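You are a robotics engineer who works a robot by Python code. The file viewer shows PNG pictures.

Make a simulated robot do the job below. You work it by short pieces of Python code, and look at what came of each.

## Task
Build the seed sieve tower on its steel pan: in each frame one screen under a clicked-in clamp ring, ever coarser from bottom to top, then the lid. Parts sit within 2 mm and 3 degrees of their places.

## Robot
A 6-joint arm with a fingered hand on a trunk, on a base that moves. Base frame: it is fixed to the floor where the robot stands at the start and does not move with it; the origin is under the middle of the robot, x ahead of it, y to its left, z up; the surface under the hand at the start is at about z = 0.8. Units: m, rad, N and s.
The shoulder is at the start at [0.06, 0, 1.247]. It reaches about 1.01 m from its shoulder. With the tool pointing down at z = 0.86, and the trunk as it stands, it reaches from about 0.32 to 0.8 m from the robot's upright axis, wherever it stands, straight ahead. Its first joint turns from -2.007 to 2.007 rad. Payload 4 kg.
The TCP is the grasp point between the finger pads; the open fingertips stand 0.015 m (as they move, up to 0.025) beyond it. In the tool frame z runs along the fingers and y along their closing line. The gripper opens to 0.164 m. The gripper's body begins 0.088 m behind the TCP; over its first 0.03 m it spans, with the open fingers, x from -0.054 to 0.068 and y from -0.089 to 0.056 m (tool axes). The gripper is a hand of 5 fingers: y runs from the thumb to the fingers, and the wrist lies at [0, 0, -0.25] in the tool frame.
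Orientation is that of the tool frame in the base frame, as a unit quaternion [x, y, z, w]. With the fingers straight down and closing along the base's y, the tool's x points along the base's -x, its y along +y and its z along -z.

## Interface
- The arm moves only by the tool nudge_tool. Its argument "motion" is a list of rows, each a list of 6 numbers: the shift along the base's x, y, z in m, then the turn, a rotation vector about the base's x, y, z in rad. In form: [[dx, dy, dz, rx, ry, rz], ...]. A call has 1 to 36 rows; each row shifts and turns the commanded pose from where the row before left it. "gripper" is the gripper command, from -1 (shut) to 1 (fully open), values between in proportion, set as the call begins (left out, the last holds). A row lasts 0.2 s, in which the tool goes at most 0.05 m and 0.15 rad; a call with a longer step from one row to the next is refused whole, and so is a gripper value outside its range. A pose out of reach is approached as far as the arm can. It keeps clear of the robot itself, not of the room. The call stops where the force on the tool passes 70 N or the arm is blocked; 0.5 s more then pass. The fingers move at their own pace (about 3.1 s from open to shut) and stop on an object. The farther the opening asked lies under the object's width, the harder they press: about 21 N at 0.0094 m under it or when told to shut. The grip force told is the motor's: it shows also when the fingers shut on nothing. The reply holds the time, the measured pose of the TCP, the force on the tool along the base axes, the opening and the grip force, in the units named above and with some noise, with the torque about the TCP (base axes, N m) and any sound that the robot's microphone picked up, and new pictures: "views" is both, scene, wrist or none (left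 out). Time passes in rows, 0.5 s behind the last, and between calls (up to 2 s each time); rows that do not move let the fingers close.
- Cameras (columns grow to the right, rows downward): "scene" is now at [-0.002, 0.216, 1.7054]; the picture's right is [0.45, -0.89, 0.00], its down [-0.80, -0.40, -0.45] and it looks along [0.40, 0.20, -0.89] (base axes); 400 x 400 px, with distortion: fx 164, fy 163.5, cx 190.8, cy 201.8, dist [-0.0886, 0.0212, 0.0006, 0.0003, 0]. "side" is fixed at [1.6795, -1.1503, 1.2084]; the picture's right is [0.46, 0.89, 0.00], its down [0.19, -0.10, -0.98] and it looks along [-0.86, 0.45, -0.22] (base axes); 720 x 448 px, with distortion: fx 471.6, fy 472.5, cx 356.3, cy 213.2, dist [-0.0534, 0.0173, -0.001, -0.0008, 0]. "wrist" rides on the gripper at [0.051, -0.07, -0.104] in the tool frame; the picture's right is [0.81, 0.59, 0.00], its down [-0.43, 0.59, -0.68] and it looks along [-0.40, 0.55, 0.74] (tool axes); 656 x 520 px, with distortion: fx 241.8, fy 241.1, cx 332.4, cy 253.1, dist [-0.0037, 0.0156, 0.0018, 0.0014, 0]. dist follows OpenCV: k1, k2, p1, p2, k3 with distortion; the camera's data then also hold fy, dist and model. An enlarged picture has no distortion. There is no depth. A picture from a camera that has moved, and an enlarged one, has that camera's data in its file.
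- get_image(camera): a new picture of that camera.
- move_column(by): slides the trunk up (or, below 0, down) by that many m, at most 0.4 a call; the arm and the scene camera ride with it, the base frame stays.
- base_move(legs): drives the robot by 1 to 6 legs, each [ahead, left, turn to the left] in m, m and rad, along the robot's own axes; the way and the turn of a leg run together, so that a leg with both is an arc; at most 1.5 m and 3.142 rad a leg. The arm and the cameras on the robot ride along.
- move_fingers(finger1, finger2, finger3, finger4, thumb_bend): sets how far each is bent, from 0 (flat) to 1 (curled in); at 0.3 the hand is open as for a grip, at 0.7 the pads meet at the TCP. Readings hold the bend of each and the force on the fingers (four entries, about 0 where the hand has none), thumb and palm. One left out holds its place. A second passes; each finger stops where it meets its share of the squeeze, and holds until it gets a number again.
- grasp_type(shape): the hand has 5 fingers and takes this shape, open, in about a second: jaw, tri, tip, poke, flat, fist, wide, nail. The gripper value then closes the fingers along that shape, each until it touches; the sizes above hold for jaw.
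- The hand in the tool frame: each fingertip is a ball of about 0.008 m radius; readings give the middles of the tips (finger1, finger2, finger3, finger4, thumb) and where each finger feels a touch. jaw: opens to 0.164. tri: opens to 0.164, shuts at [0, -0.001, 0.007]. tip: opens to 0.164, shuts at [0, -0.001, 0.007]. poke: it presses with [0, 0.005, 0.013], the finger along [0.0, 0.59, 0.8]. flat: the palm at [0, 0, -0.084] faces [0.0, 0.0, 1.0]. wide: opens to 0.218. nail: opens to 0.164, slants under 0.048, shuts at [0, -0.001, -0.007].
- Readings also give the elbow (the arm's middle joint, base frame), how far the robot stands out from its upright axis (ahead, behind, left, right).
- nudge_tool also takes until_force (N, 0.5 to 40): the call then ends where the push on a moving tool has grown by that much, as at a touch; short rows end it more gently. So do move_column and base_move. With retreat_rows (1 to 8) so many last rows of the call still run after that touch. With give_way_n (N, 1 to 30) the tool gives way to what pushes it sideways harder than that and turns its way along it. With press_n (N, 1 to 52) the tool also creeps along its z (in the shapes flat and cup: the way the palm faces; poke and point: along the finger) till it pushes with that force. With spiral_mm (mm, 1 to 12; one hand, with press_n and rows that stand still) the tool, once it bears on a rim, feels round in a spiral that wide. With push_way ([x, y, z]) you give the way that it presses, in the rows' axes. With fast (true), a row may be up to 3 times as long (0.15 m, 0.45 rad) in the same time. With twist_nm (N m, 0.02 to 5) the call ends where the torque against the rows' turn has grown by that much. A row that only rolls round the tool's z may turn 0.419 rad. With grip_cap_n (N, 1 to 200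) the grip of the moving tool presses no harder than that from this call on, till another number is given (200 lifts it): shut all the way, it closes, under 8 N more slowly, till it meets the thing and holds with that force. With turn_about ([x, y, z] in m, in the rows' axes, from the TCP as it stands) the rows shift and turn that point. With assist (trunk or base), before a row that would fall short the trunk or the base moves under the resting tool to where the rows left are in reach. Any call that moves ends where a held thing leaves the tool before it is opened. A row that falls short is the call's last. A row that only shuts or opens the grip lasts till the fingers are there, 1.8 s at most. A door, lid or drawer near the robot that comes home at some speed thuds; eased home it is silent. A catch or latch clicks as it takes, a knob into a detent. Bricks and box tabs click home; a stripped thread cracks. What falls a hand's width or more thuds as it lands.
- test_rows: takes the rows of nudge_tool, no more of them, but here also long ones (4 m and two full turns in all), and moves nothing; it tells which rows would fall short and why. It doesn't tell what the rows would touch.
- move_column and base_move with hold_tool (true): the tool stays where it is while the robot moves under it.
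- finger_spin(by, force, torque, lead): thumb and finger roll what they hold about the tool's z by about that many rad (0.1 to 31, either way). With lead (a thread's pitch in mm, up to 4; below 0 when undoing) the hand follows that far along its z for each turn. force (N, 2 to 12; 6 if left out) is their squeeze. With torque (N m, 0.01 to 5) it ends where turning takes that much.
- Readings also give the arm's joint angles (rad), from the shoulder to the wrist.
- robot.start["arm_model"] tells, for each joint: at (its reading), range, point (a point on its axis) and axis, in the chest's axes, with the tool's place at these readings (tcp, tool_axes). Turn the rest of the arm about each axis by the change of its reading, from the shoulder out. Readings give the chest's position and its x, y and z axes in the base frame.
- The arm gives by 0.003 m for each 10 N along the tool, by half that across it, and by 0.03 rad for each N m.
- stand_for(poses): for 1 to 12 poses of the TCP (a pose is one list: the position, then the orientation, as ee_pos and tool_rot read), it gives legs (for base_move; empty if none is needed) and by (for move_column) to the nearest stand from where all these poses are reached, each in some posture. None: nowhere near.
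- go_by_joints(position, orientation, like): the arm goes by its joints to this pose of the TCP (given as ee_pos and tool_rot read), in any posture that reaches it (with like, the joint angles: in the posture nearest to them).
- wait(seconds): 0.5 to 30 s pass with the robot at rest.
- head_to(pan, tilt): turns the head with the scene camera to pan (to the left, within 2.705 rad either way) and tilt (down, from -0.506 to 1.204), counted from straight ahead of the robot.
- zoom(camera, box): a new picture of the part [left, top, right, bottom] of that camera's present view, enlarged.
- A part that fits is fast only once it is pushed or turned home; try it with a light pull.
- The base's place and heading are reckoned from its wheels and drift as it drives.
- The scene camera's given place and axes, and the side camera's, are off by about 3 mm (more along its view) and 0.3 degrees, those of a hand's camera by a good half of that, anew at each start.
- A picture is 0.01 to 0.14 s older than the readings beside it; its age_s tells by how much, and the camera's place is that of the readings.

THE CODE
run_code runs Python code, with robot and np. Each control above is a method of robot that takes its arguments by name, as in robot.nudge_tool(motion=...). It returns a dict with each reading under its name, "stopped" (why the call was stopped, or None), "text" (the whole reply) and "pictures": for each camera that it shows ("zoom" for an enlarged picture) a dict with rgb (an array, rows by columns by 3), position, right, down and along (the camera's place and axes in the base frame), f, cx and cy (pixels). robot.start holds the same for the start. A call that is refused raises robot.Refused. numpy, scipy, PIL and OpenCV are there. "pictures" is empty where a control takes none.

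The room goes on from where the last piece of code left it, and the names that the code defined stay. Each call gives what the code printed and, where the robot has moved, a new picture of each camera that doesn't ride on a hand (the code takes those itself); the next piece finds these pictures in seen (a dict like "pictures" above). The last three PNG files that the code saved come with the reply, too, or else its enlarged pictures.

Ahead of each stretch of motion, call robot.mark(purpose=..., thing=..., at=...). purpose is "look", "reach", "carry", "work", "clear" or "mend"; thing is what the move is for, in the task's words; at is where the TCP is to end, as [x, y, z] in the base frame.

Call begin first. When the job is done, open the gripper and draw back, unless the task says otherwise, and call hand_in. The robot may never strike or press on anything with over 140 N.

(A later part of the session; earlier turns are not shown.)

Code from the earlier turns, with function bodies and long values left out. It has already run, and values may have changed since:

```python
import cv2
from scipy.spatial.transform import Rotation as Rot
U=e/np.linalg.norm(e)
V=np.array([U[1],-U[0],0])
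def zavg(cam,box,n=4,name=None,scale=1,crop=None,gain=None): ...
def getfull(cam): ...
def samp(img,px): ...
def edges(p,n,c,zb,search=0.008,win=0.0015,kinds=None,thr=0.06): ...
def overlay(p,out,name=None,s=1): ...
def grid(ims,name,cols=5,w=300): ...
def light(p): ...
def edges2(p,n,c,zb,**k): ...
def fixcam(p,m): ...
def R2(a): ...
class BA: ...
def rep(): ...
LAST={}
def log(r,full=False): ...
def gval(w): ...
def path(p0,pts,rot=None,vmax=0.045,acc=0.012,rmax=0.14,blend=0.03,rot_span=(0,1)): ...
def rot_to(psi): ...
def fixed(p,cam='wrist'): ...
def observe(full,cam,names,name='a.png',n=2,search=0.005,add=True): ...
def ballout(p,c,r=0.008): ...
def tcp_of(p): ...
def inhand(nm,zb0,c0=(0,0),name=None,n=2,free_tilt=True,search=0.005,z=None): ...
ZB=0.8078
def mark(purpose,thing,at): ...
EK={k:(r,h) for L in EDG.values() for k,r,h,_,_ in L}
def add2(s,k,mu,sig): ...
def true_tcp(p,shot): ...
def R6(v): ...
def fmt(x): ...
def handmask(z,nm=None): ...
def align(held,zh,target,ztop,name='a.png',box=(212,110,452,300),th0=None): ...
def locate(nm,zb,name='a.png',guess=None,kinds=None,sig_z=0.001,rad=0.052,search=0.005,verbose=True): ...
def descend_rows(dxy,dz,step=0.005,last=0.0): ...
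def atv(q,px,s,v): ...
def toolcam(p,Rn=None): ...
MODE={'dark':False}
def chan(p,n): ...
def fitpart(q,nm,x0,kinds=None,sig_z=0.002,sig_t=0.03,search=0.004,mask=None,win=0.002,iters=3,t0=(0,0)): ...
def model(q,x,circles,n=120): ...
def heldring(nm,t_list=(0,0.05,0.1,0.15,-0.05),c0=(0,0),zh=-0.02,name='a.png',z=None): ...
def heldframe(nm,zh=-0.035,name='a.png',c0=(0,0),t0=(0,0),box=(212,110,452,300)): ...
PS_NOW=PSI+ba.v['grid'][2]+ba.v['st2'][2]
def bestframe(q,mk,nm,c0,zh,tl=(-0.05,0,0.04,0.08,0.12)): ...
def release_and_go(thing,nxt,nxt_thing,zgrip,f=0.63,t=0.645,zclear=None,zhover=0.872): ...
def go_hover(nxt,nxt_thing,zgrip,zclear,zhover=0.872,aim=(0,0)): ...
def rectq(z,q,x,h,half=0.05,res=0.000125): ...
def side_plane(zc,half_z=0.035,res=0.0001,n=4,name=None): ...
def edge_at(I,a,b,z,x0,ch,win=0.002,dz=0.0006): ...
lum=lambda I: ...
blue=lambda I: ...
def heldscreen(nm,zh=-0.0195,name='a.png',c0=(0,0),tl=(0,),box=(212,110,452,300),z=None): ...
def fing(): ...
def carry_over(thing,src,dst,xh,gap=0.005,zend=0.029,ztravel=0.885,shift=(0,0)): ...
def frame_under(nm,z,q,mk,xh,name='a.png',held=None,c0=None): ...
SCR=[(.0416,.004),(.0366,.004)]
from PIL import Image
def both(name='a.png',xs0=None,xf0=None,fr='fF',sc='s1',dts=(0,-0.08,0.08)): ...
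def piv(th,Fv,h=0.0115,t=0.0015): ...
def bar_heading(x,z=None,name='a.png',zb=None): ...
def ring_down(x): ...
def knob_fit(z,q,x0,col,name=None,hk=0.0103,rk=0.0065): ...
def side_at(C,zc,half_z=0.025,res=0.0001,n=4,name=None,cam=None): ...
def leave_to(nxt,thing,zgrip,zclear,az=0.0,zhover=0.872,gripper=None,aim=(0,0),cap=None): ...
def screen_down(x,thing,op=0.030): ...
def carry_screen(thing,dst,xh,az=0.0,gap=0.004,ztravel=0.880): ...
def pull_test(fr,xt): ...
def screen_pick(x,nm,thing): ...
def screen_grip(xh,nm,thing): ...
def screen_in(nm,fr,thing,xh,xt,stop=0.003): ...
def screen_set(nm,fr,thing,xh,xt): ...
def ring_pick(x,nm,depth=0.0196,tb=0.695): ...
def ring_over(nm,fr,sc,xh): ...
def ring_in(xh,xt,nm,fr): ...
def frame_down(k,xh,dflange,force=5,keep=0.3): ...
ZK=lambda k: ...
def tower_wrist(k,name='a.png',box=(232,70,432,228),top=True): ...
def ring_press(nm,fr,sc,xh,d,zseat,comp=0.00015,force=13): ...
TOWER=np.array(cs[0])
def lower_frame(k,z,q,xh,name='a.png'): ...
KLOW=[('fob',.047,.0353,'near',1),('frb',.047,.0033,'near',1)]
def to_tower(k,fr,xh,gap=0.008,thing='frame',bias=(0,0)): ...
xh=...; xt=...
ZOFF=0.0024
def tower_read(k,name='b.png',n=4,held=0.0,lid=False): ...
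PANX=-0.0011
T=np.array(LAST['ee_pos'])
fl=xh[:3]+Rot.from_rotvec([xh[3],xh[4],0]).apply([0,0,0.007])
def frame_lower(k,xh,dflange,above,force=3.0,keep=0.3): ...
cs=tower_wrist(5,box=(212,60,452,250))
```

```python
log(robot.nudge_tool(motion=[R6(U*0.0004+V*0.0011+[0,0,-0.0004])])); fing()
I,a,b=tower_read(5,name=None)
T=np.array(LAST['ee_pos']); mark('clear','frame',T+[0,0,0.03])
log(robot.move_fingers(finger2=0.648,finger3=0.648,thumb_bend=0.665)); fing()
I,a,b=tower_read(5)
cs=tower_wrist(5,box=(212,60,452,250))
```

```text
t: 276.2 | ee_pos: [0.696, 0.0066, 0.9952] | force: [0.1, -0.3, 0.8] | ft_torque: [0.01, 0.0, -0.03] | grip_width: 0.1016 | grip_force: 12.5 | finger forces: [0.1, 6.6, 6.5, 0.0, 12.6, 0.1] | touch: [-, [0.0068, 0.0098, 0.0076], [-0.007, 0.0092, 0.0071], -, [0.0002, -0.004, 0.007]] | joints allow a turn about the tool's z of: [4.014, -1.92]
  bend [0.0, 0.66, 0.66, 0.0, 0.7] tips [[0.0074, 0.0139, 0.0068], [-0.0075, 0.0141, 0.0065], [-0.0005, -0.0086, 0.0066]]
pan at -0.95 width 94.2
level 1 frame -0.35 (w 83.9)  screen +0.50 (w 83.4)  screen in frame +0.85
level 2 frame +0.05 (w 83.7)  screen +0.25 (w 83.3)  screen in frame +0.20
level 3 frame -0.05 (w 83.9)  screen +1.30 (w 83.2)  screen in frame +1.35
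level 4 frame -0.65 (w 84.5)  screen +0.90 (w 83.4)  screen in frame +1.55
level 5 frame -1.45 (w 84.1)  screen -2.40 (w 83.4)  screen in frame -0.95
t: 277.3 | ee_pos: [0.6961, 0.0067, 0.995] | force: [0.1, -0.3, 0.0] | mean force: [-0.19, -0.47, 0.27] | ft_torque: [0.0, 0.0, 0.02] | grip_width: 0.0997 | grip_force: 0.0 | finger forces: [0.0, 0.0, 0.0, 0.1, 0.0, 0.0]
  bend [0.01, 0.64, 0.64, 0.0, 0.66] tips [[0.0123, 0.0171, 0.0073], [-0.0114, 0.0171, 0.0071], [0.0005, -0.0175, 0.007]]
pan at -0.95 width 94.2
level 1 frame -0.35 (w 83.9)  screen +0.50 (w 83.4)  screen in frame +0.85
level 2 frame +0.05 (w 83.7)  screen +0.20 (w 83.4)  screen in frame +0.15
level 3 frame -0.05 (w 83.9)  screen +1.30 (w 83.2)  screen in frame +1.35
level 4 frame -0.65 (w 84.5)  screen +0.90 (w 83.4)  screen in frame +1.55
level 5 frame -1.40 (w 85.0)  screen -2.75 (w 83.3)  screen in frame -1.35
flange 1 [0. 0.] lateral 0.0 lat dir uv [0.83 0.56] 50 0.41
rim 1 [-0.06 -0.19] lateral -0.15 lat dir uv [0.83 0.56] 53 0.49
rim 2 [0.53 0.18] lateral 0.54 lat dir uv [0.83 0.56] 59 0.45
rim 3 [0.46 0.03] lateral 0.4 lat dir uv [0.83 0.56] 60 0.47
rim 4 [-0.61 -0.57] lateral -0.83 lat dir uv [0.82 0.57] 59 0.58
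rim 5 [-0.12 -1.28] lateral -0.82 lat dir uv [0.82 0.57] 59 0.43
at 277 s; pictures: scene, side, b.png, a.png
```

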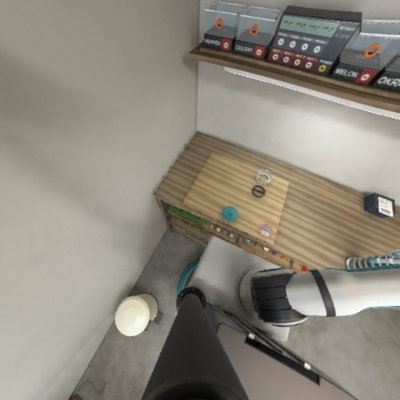

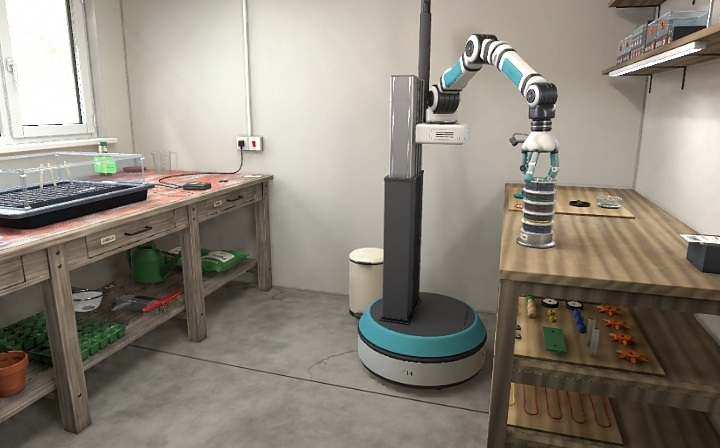

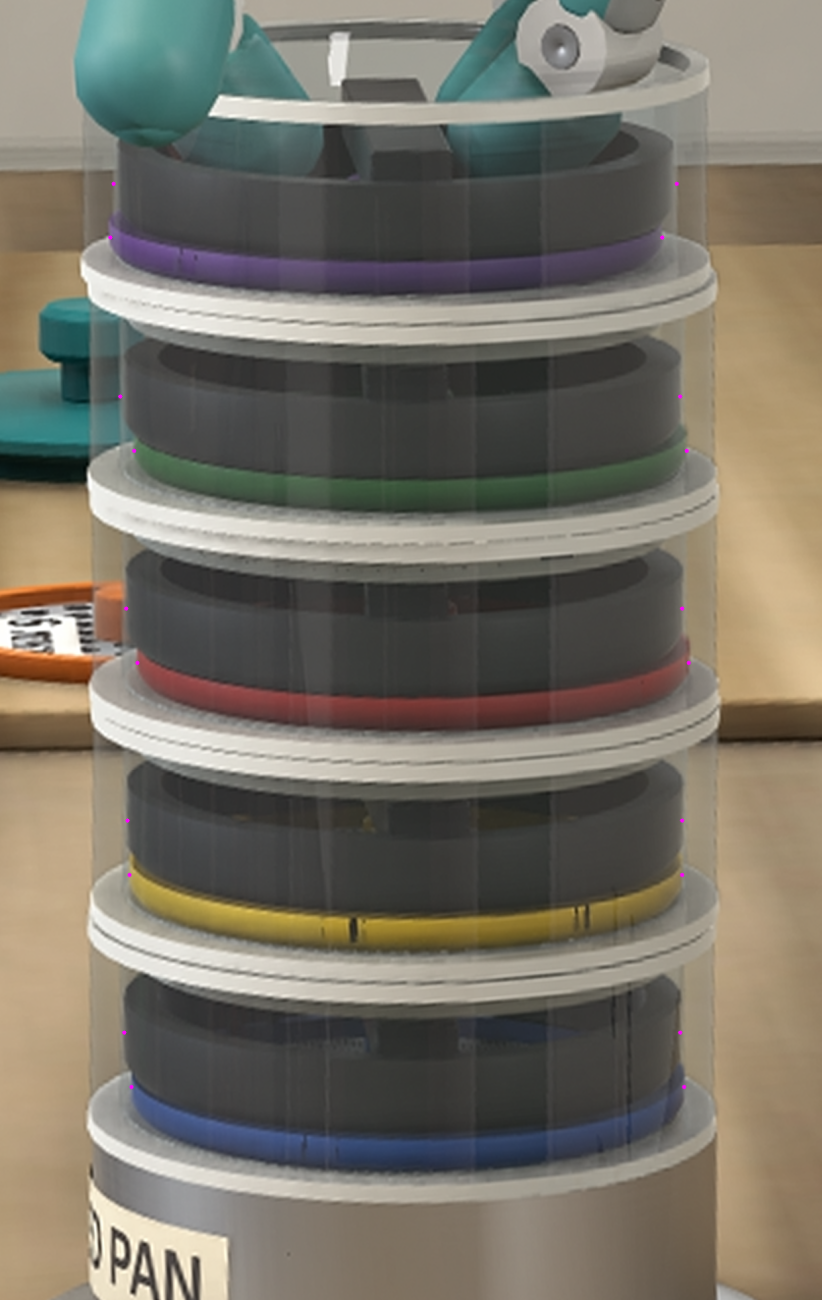

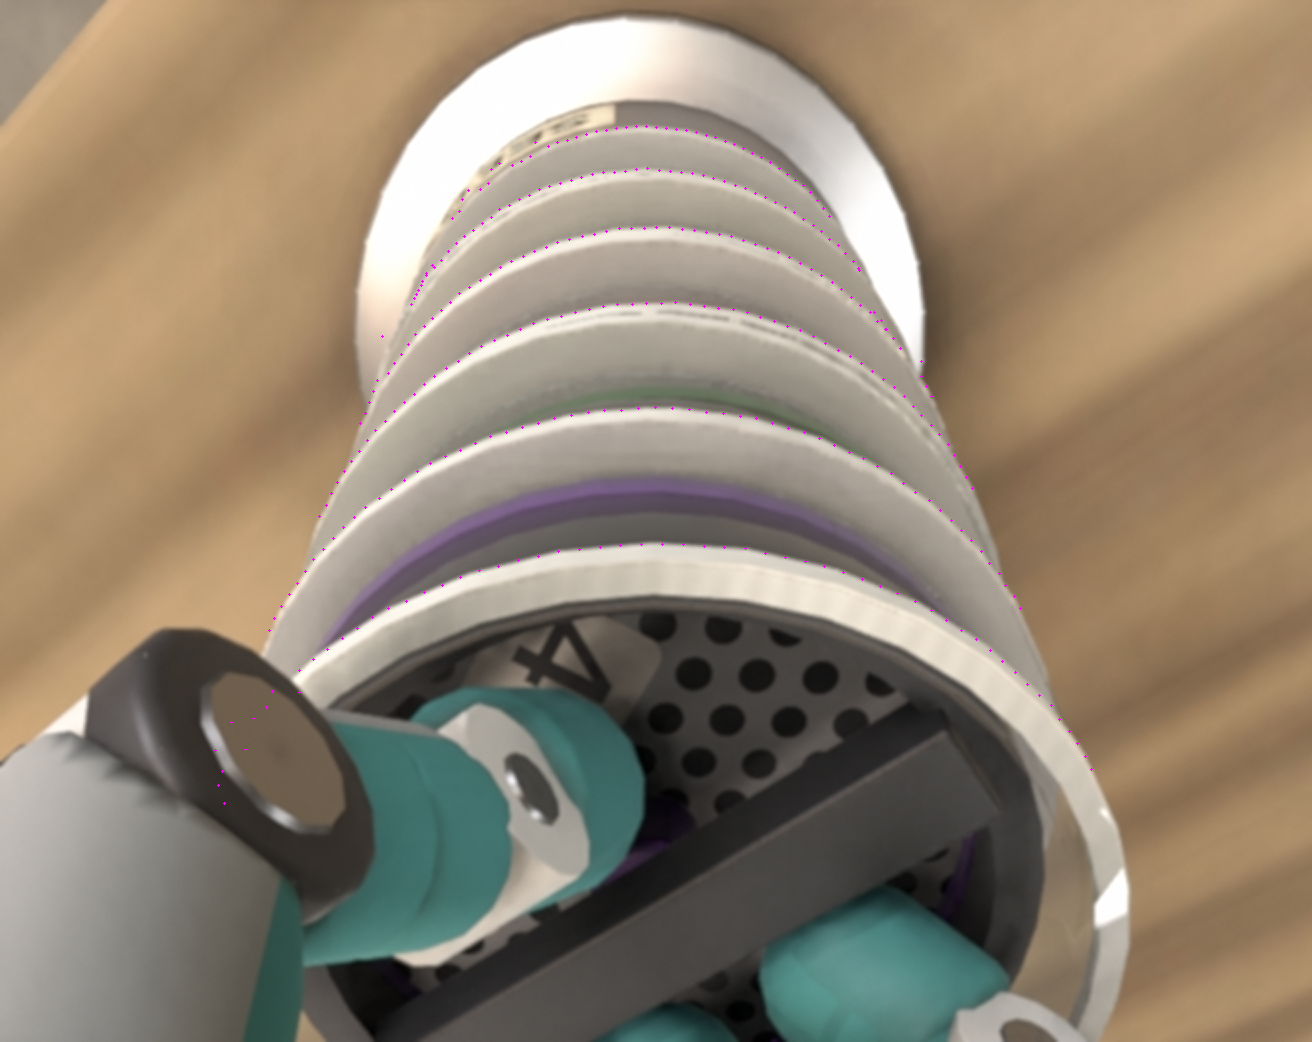

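```python
T=np.array(LAST['ee_pos'])
log(robot.nudge_tool(motion=[R6([0,0,0.003]),R6([0,0,0.007]),R6([0,0,0.009])])); fing()
if not LAST['stopped']:
    leave_to('s6','6 mm screen',0.8270,1.018,az=0.0,gripper=gval(0.030),cap=10)
    if not LAST['stopped']: x=locate('s6',ZB)
I,a,b=tower_read(5)
```

```text
t: 278.4 | ee_pos: [0.6957, 0.0063, 1.0151] | force: [-0.4, 0.4, 0.5] | ft_torque: [0.0, 0.01, -0.03] | grip_width: 0.1004 | grip_force: 0.1 | finger forces: [0.1, 0.0, 0.0, 0.0, 0.0, 0.1] | joints allow a turn about the tool's z of: [4.014, -1.92]
  bend [0.0, 0.64, 0.64, 0.0, 0.66] tips [[0.0123, 0.0171, 0.0073], [-0.0114, 0.0171, 0.0071], [0.0005, -0.0175, 0.007]]
17 every row is in reach
t: 282.7 | ee_pos: [0.3128, 0.3677, 0.8692] | force: [0.1, -0.4, -0.1] | ft_torque: [-0.03, -0.01, -0.02] | grip_width: 0.0298 | grip_force: 0.0 | finger forces: [0.0, 0.0, 0.0, 0.0, 0.1, 0.1] | joints allow a turn about the tool's z of: [3.142, -2.793]
tri [0.0, 0.63, 0.63, 0.0, 0.63] [[0.1131, -0.0359, -0.0111], [0.014, 0.0185, 0.0076], [-0.0135, 0.0192, 0.0069], [-0.1131, -0.0363, -0.0118], [0.001, -0.0224, 0.0067]]
s6 from TCP u,v,z mm [ -1.8  -1.8 -62.4] tilt deg [0. 0.] 0.28 [('so', 55), ('si', 40), ('sob', 38)] | against plan uv [-0.3 -0.4]
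pan at -0.95 width 94.2
level 1 frame -0.35 (w 83.9)  screen +0.50 (w 83.4)  screen in frame +0.85
level 2 frame +0.05 (w 83.7)  screen +0.20 (w 83.4)  screen in frame +0.15
level 3 frame +0.00 (w 83.8)  screen +1.30 (w 83.2)  screen in frame +1.30
level 4 frame -0.65 (w 84.5)  screen +0.85 (w 83.3)  screen in frame +1.50
level 5 frame -1.40 (w 85.0)  screen -2.75 (w 83.3)  screen in frame -1.35
at 283 s; pictures: scene, side, a.png, b.png
```

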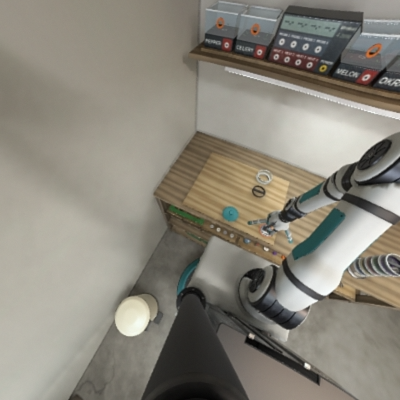

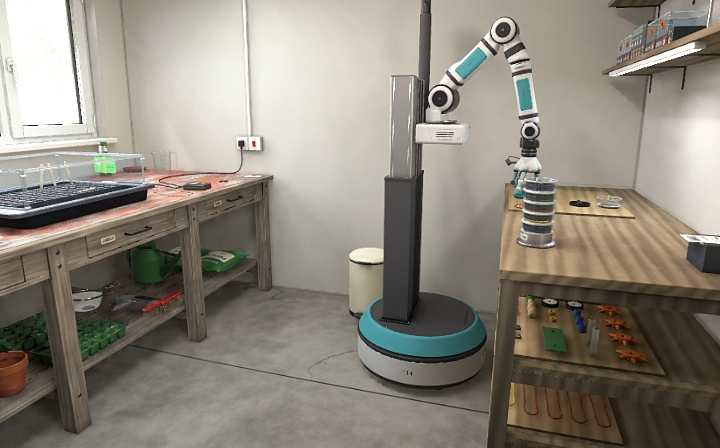

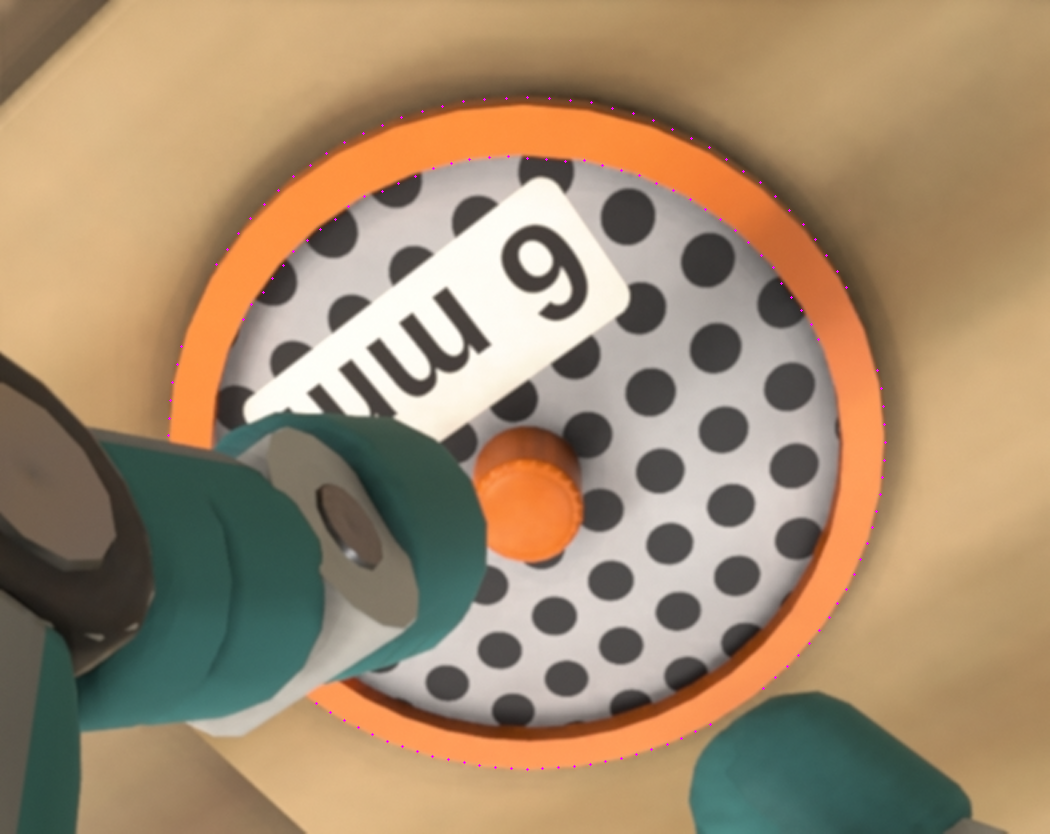

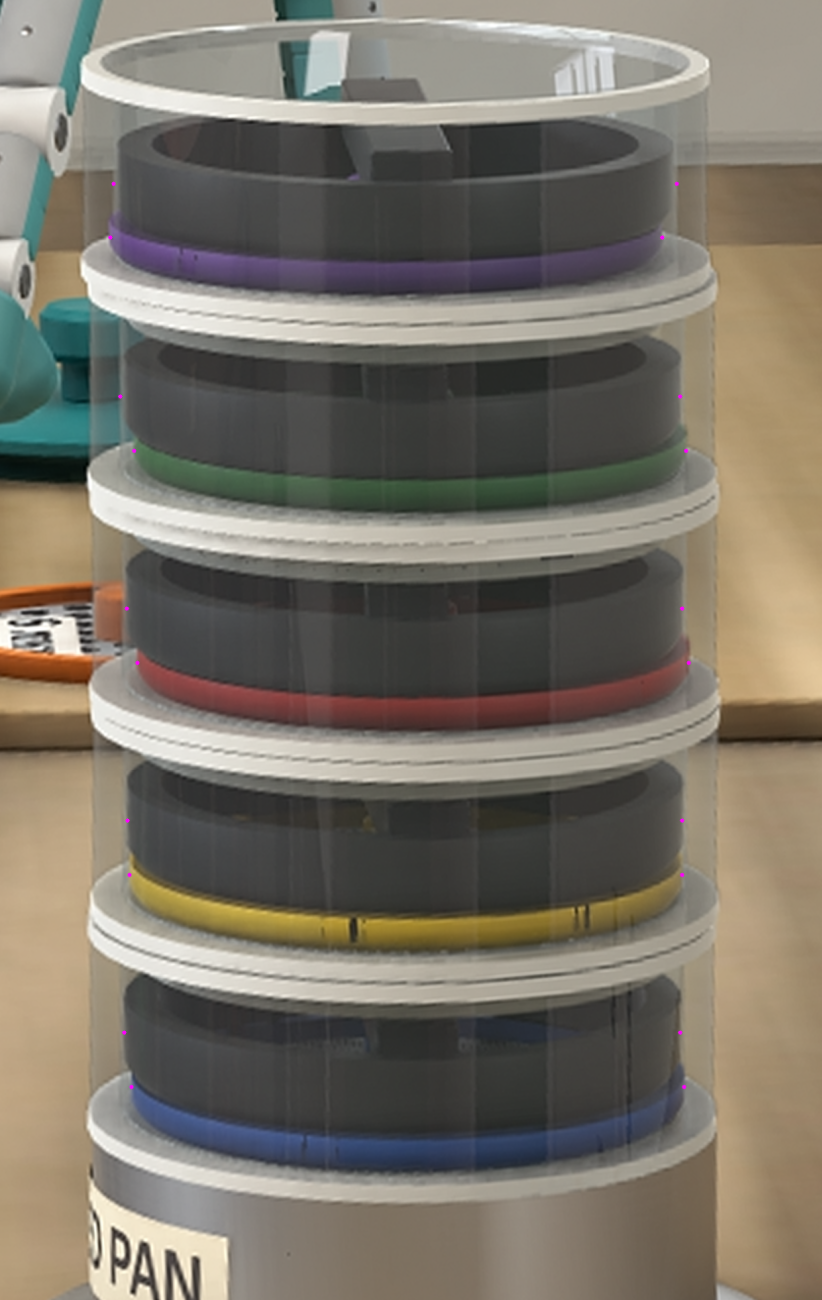

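```python
import inspect
xh=screen_pick(x,'s6','6 mm screen')
print(LAST['stopped'])
```

```text
t: 284.5 | ee_pos: [0.315, 0.3636, 0.8346] | force: [0.4, -0.3, 0.2] | ft_torque: [0.0, -0.01, -0.04] | grip_width: 0.0298 | grip_force: 0.1 | finger forces: [0.0, 0.0, 0.0, 0.0, 0.0, 0.0] | joints allow a turn about the tool's z of: [3.142, -2.793]
s6 held u,v,z mm [  1.4  -0.8 -26.6] tilt deg [ 0.3 -0. ] 0.49 [39, 35, 38]
t: 286.1 | ee_pos: [0.3131, 0.3655, 0.8252] | force: [-0.3, 0.0, -0.3] | ft_torque: [0.0, 0.01, 0.0] | grip_width: 0.0298 | grip_force: 0.0 | finger forces: [0.0, 0.0, 0.0, 0.0, 0.1, 0.0] | joints allow a turn about the tool's z of: [3.142, -2.793] | stopped in row 6: the force on the tool changed by as much as was asked; the commanded pose now lies on the row's line, as far along as the tool got
t: 288.2 | ee_pos: [0.3116, 0.3656, 0.8255] | force: [-0.2, -0.4, 0.4] | mean force: [0.1, 0.47, 0.85] | ft_torque: [0.04, 0.01, 0.02] | grip_width: 0.0092 | grip_force: 10.3 | finger forces: [0.0, 5.9, 6.3, 0.0, 8.8, 0.0] | touch: [-, [0.0032, 0.0058, 0.0069], [-0.004, 0.0077, 0.0078], -, [-0.0002, -0.0049, 0.0077]] | joints allow a turn about the tool's z of: [3.142, -2.793]
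[0.19, 0.68, 0.68, 0.2, 0.68] [[0.0985, -0.032, 0.0015], [0.0083, 0.0099, 0.0061], [-0.0075, 0.0104, 0.0064], [-0.0984, -0.0327, -0.0002], [0.0002, -0.0101, 0.0054]]
s6 held u,v,z mm [ -0.4  -0.2 -18.5] tilt deg [ 0.1 -0.1] 0.39 [44, 41, 39]
None
at 288 s; pictures: scene, side, b.png, a.png
```

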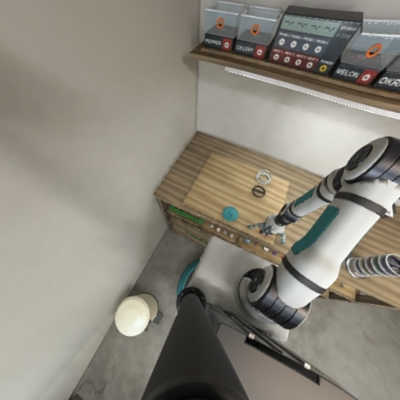

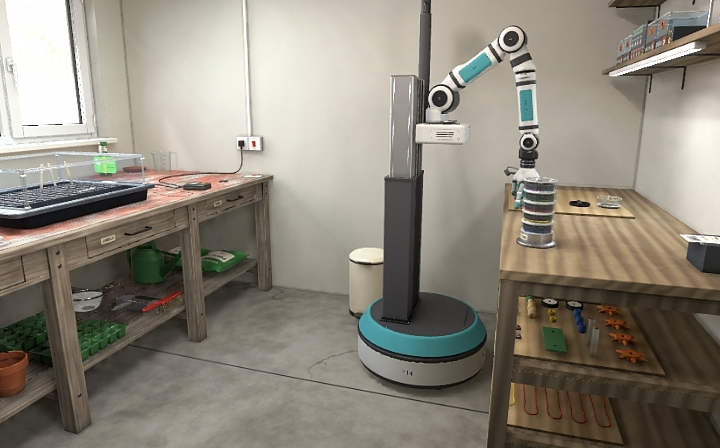

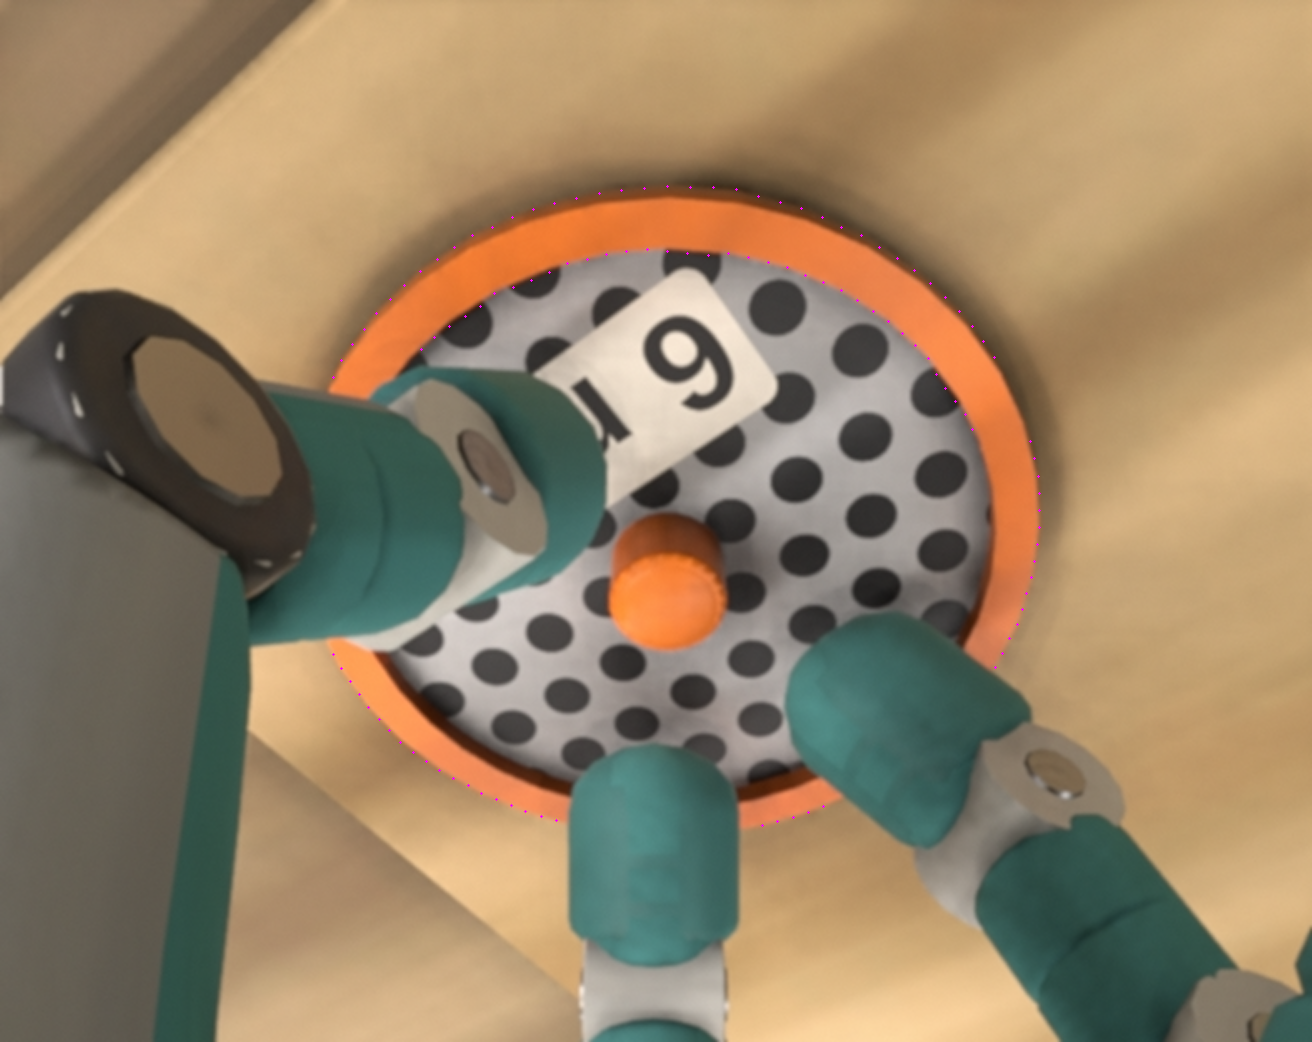

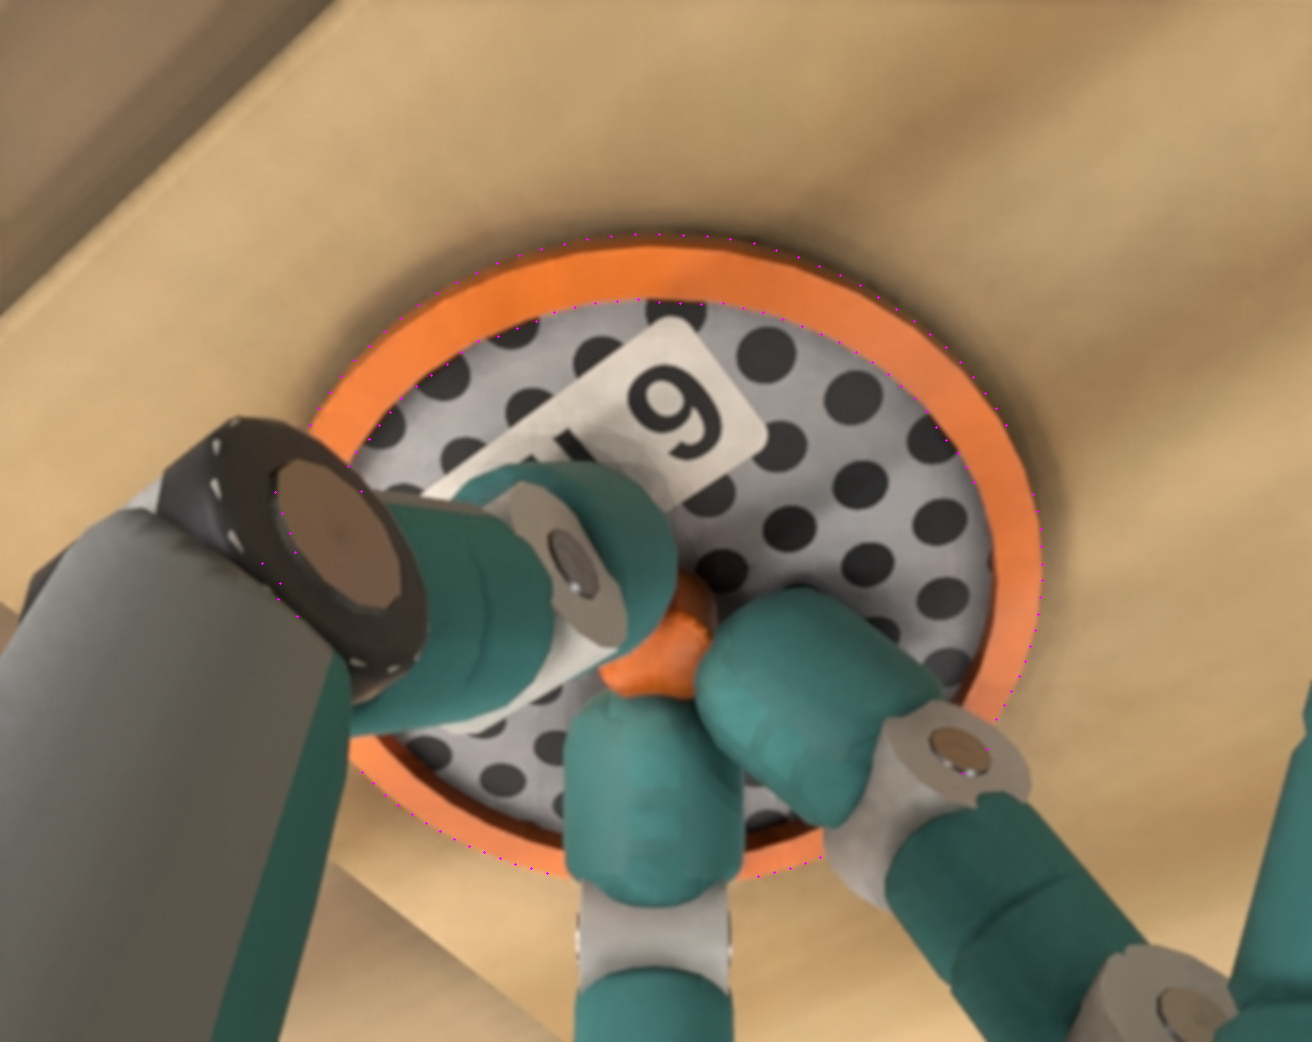

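```python
xr=carry_screen('6 mm screen','fB',xh)
xh,z,q,mk=heldscreen('s6',zh=xh[2],c0=xr,name=None)
xt,d=frame_under('fB',z,q,mk,xh,held=SCR)
print(LAST['stopped'])
```

```text
17 every row is in reach
t: 292.2 | ee_pos: [0.4762, 0.6859, 0.8718] | force: [-0.4, -0.6, 0.9] | ft_torque: [-0.02, -0.04, -0.02] | grip_width: 0.0091 | grip_force: 10.4 | finger forces: [0.0, 5.6, 6.1, 0.0, 8.1, 0.0] | touch: [-, [0.0034, 0.0067, 0.0069], [-0.0047, 0.0059, 0.0069], -, [-0.0008, -0.0059, 0.0069]] | joints allow a turn about the tool's z of: [2.793, -2.967]
[0.27, 0.68, 0.68, 0.27, 0.68]
s6 held u,v,z mm [ -0.9   0.3 -19.1] tilt deg [-0.7 -0.1] 0.72 [43, 41, 38]
fB u,v,z mm [  1.   -0.9 -64.2] tilt deg [0. 0.] 0.44 [36, 35, 35] d uv mm [ 1.9 -1.2] gap 7.1
None
at 292 s; pictures: scene, side, a.png
```

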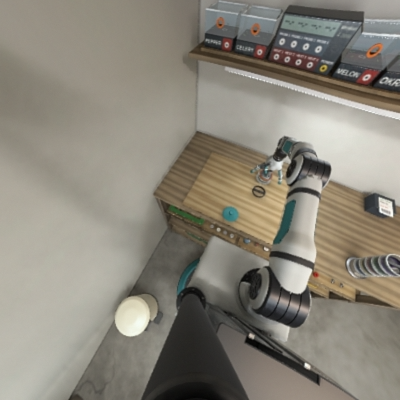

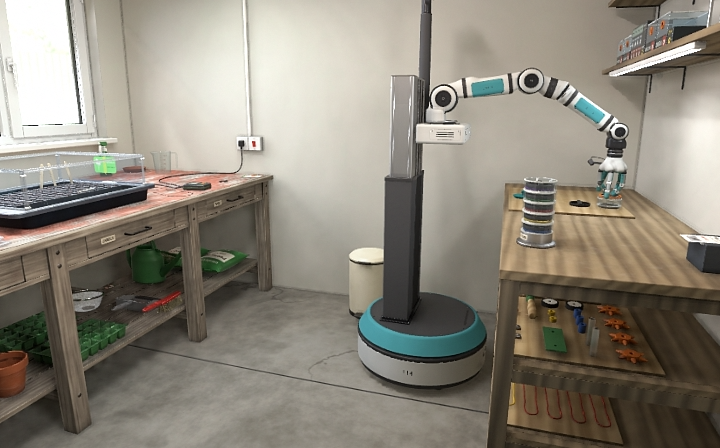

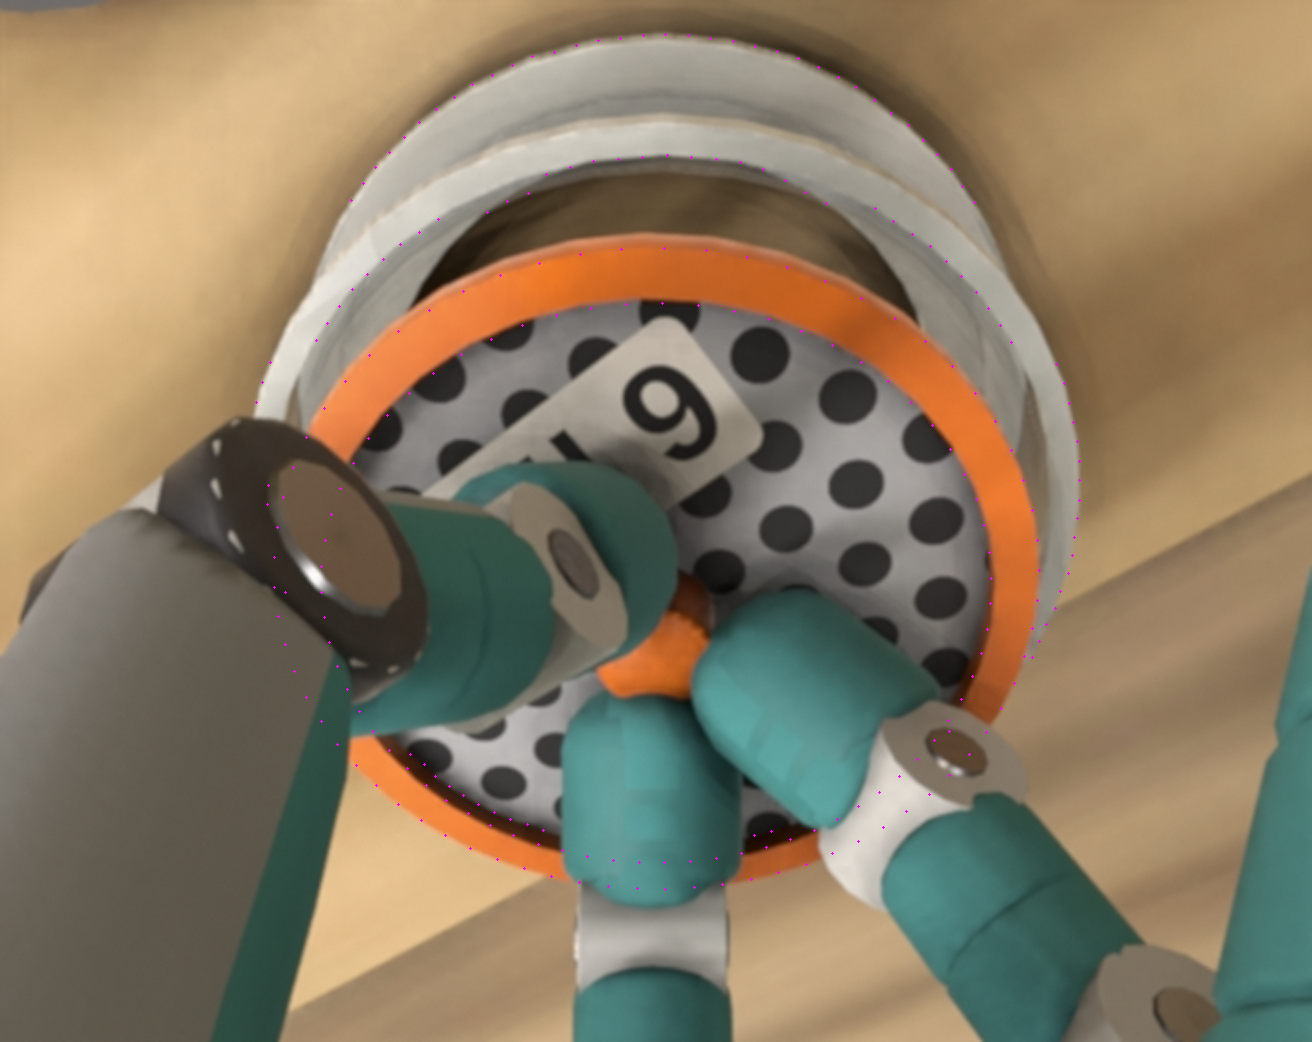

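```python
SB=0.0
xh,xt=screen_in('s6','fB','6 mm screen',xh,xt)
print(LAST['stopped'],LAST['bend'])
```

```text
t: 294.4 | ee_pos: [0.4726, 0.6882, 0.8388] | force: [0.1, 0.1, -0.1] | ft_torque: [-0.01, -0.01, 0.01] | grip_width: 0.0091 | grip_force: 10.3 | finger forces: [0.1, 5.5, 6.1, 0.1, 8.1, 0.1] | touch: [-, [0.0032, 0.0054, 0.0066], [-0.0041, 0.006, 0.0069], -, [-0.0013, -0.0061, 0.007]] | joints allow a turn about the tool's z of: [2.793, -2.967]
s6 held u,v,z mm [ -0.9   0.3 -19.4] tilt deg [-0.9 -0.4] 0.62 [41, 33, 37]
fB u,v,z mm [ -1.6  -0.3 -30.8] tilt deg [0. 0.] 0.38 [30, 34, 36] d uv mm [-0.8 -0.6] gap -26.6
None [0.27, 0.68, 0.68, 0.27, 0.68]
at 294 s; pictures: scene, side, a.png
```

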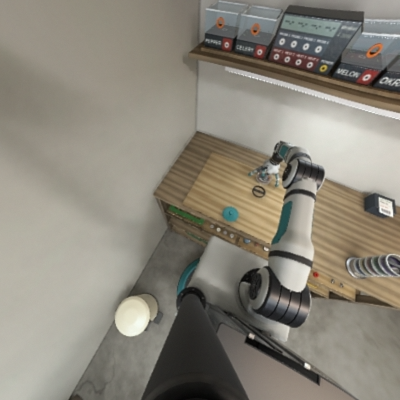

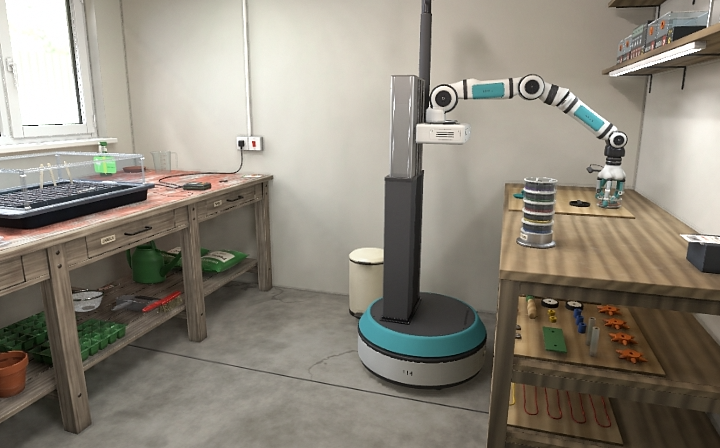

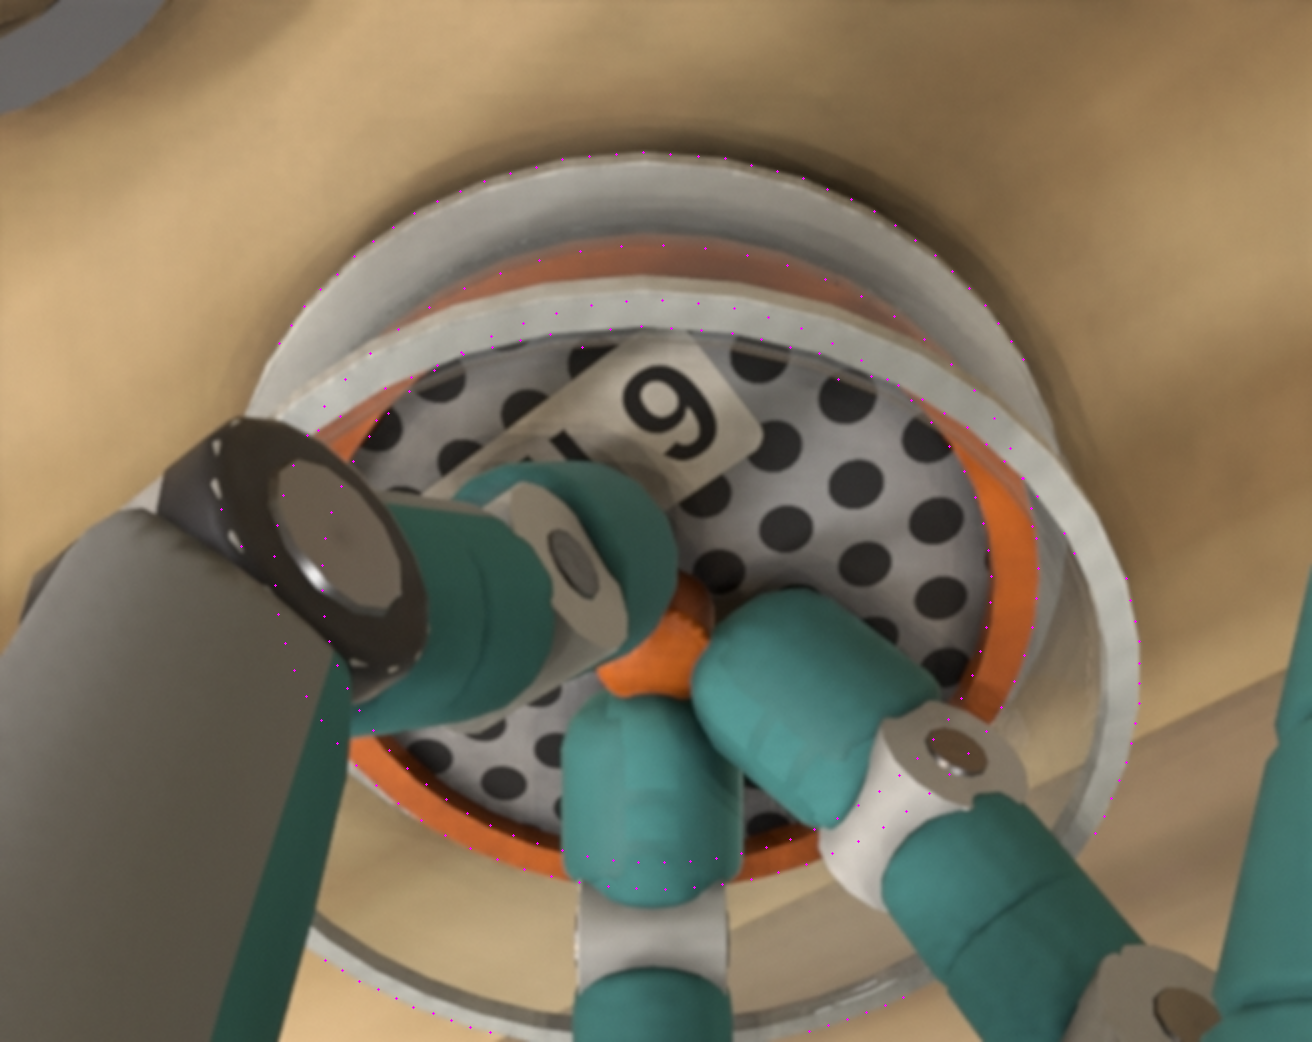

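```python
xh,xt=screen_set('s6','fB','6 mm screen',xh,xt)
print(LAST['stopped'],LAST['bend'])
```

```text
t: 295.2 | ee_pos: [0.4733, 0.686, 0.8362] | force: [0.3, 0.1, -0.1] | ft_torque: [0.01, 0.0, -0.02] | grip_width: 0.0093 | grip_force: 10.2 | finger forces: [0.1, 6.1, 6.5, 0.1, 8.2, 0.1] | touch: [-, [0.0029, 0.0053, 0.0076], [-0.0044, 0.0057, 0.0066], -, [-0.0007, -0.0059, 0.0076]] | joints allow a turn about the tool's z of: [2.793, -2.967]
t: 296.4 | ee_pos: [0.4732, 0.6859, 0.8359] | force: [0.0, 0.0, 0.0] | mean force: [0.09, -0.04, 0.02] | ft_torque: [0.04, 0.02, 0.02] | grip_width: 0.0154 | grip_force: 0.1 | finger forces: [0.1, 0.1, 0.0, 0.0, 0.2, 0.0] | joints allow a turn about the tool's z of: [2.793, -2.967]
[0.27, 0.67, 0.67, 0.27, 0.67] [[0.0887, -0.0293, 0.0051], [0.0083, 0.0111, 0.0057], [-0.0095, 0.0117, 0.0057], [-0.0882, -0.029, 0.0049], [0.0004, -0.0137, 0.0059]]
s6 held u,v,z mm [ -0.8   0.2 -19.1] tilt deg [0.2 0. ] 0.42 [41, 35, 37]
fB u,v,z mm [ -0.5   0.6 -28.8] tilt deg [0. 0.] 0.43 [27, 32, 35] d uv mm [0.3 0.4] gap -28.4
None [0.27, 0.67, 0.67, 0.27, 0.67]
at 296 s; pictures: scene, side, a.png
```

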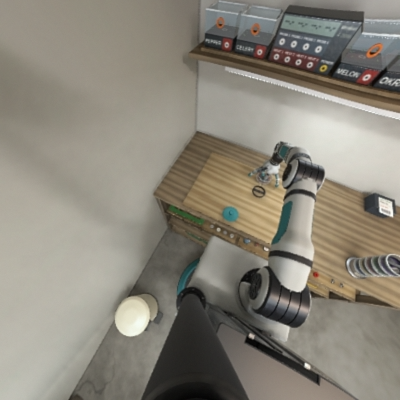

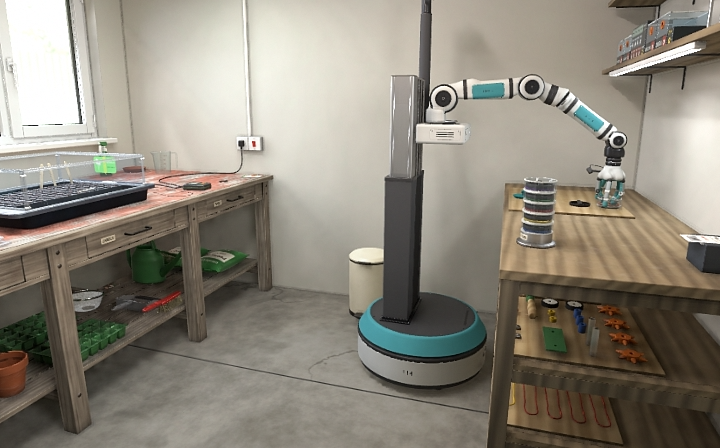

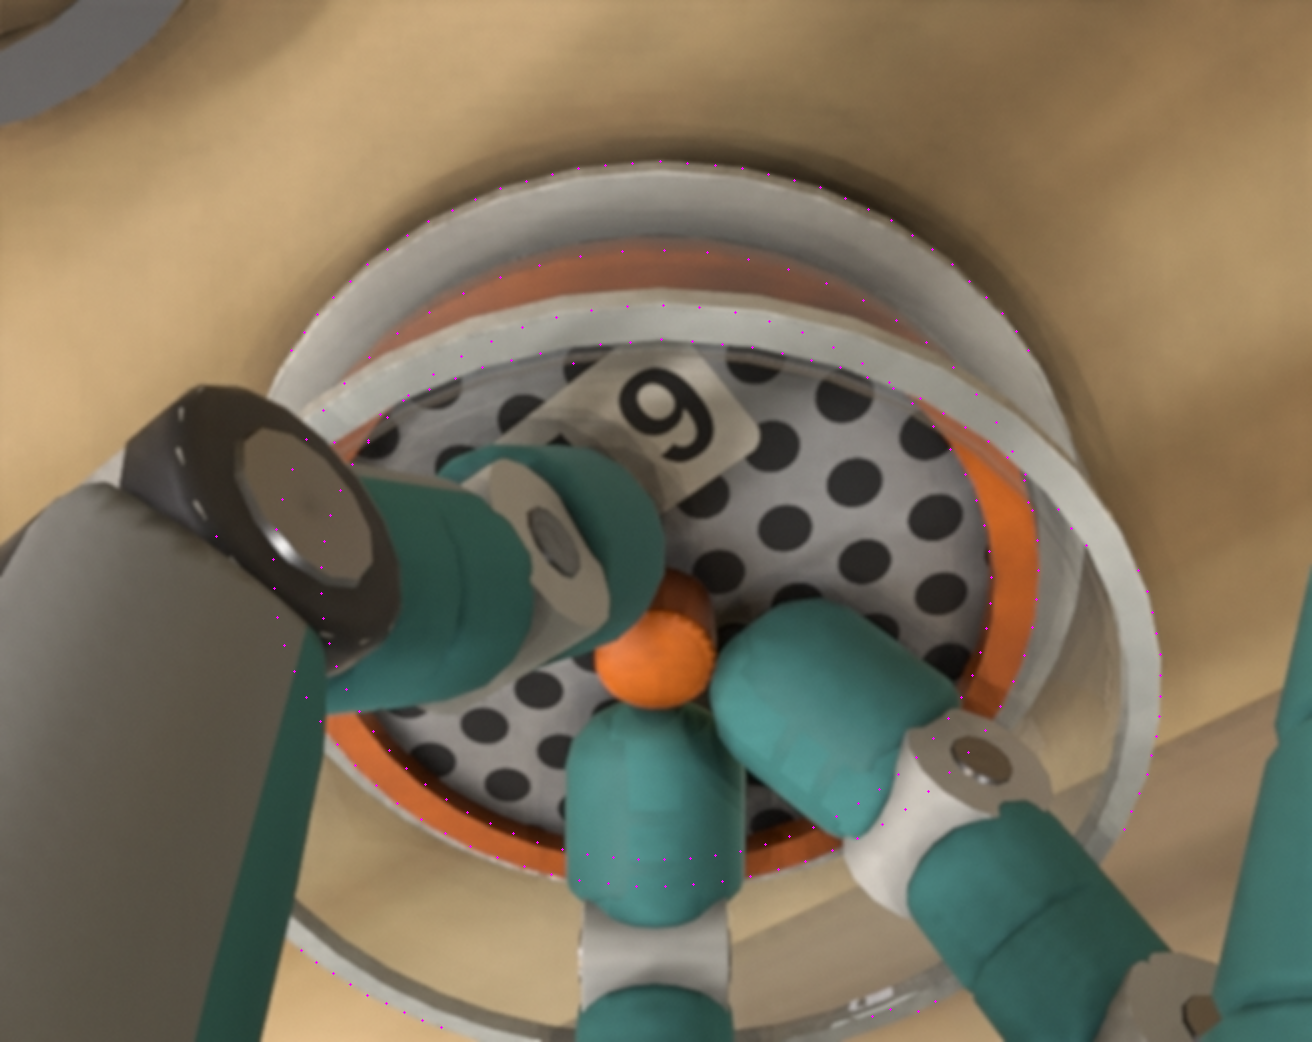

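```python
leave_to('rB','clamp ring',0.8270,0.866,aim=(V*-0.0005)[:2])
print(LAST['stopped'])
MODE['dark']=False
x=locate('rB',ZB); print(bar_heading(x,name='b.png'))
```

```text
8 every row is in reach
t: 298.4 | ee_pos: [0.3947, 0.6048, 0.8732] | force: [0.0, 0.4, 0.4] | ft_torque: [0.02, -0.01, 0.0] | grip_width: 0.0132 | grip_force: 0.1 | finger forces: [0.0, 0.0, 0.1, 0.0, 0.1, 0.1] | joints allow a turn about the tool's z of: [2.793, -2.967]
tri [0.08, 0.67, 0.66, 0.09, 0.67] [[0.1098, -0.035, -0.007], [0.0086, 0.0118, 0.0071], [-0.0096, 0.0135, 0.0074], [-0.1089, -0.0355, -0.0063], [-0.0003, -0.015, 0.0069]]
None
rB from TCP u,v,z mm [  0.3  -1.  -64.5] tilt deg [-0. -0.] 0.28 [('ro', 43), ('ri', 30), ('rib', 34)] | against plan uv [-0.1 -1.5]
None
at 298 s; pictures: scene, side, a.png, b.png
```

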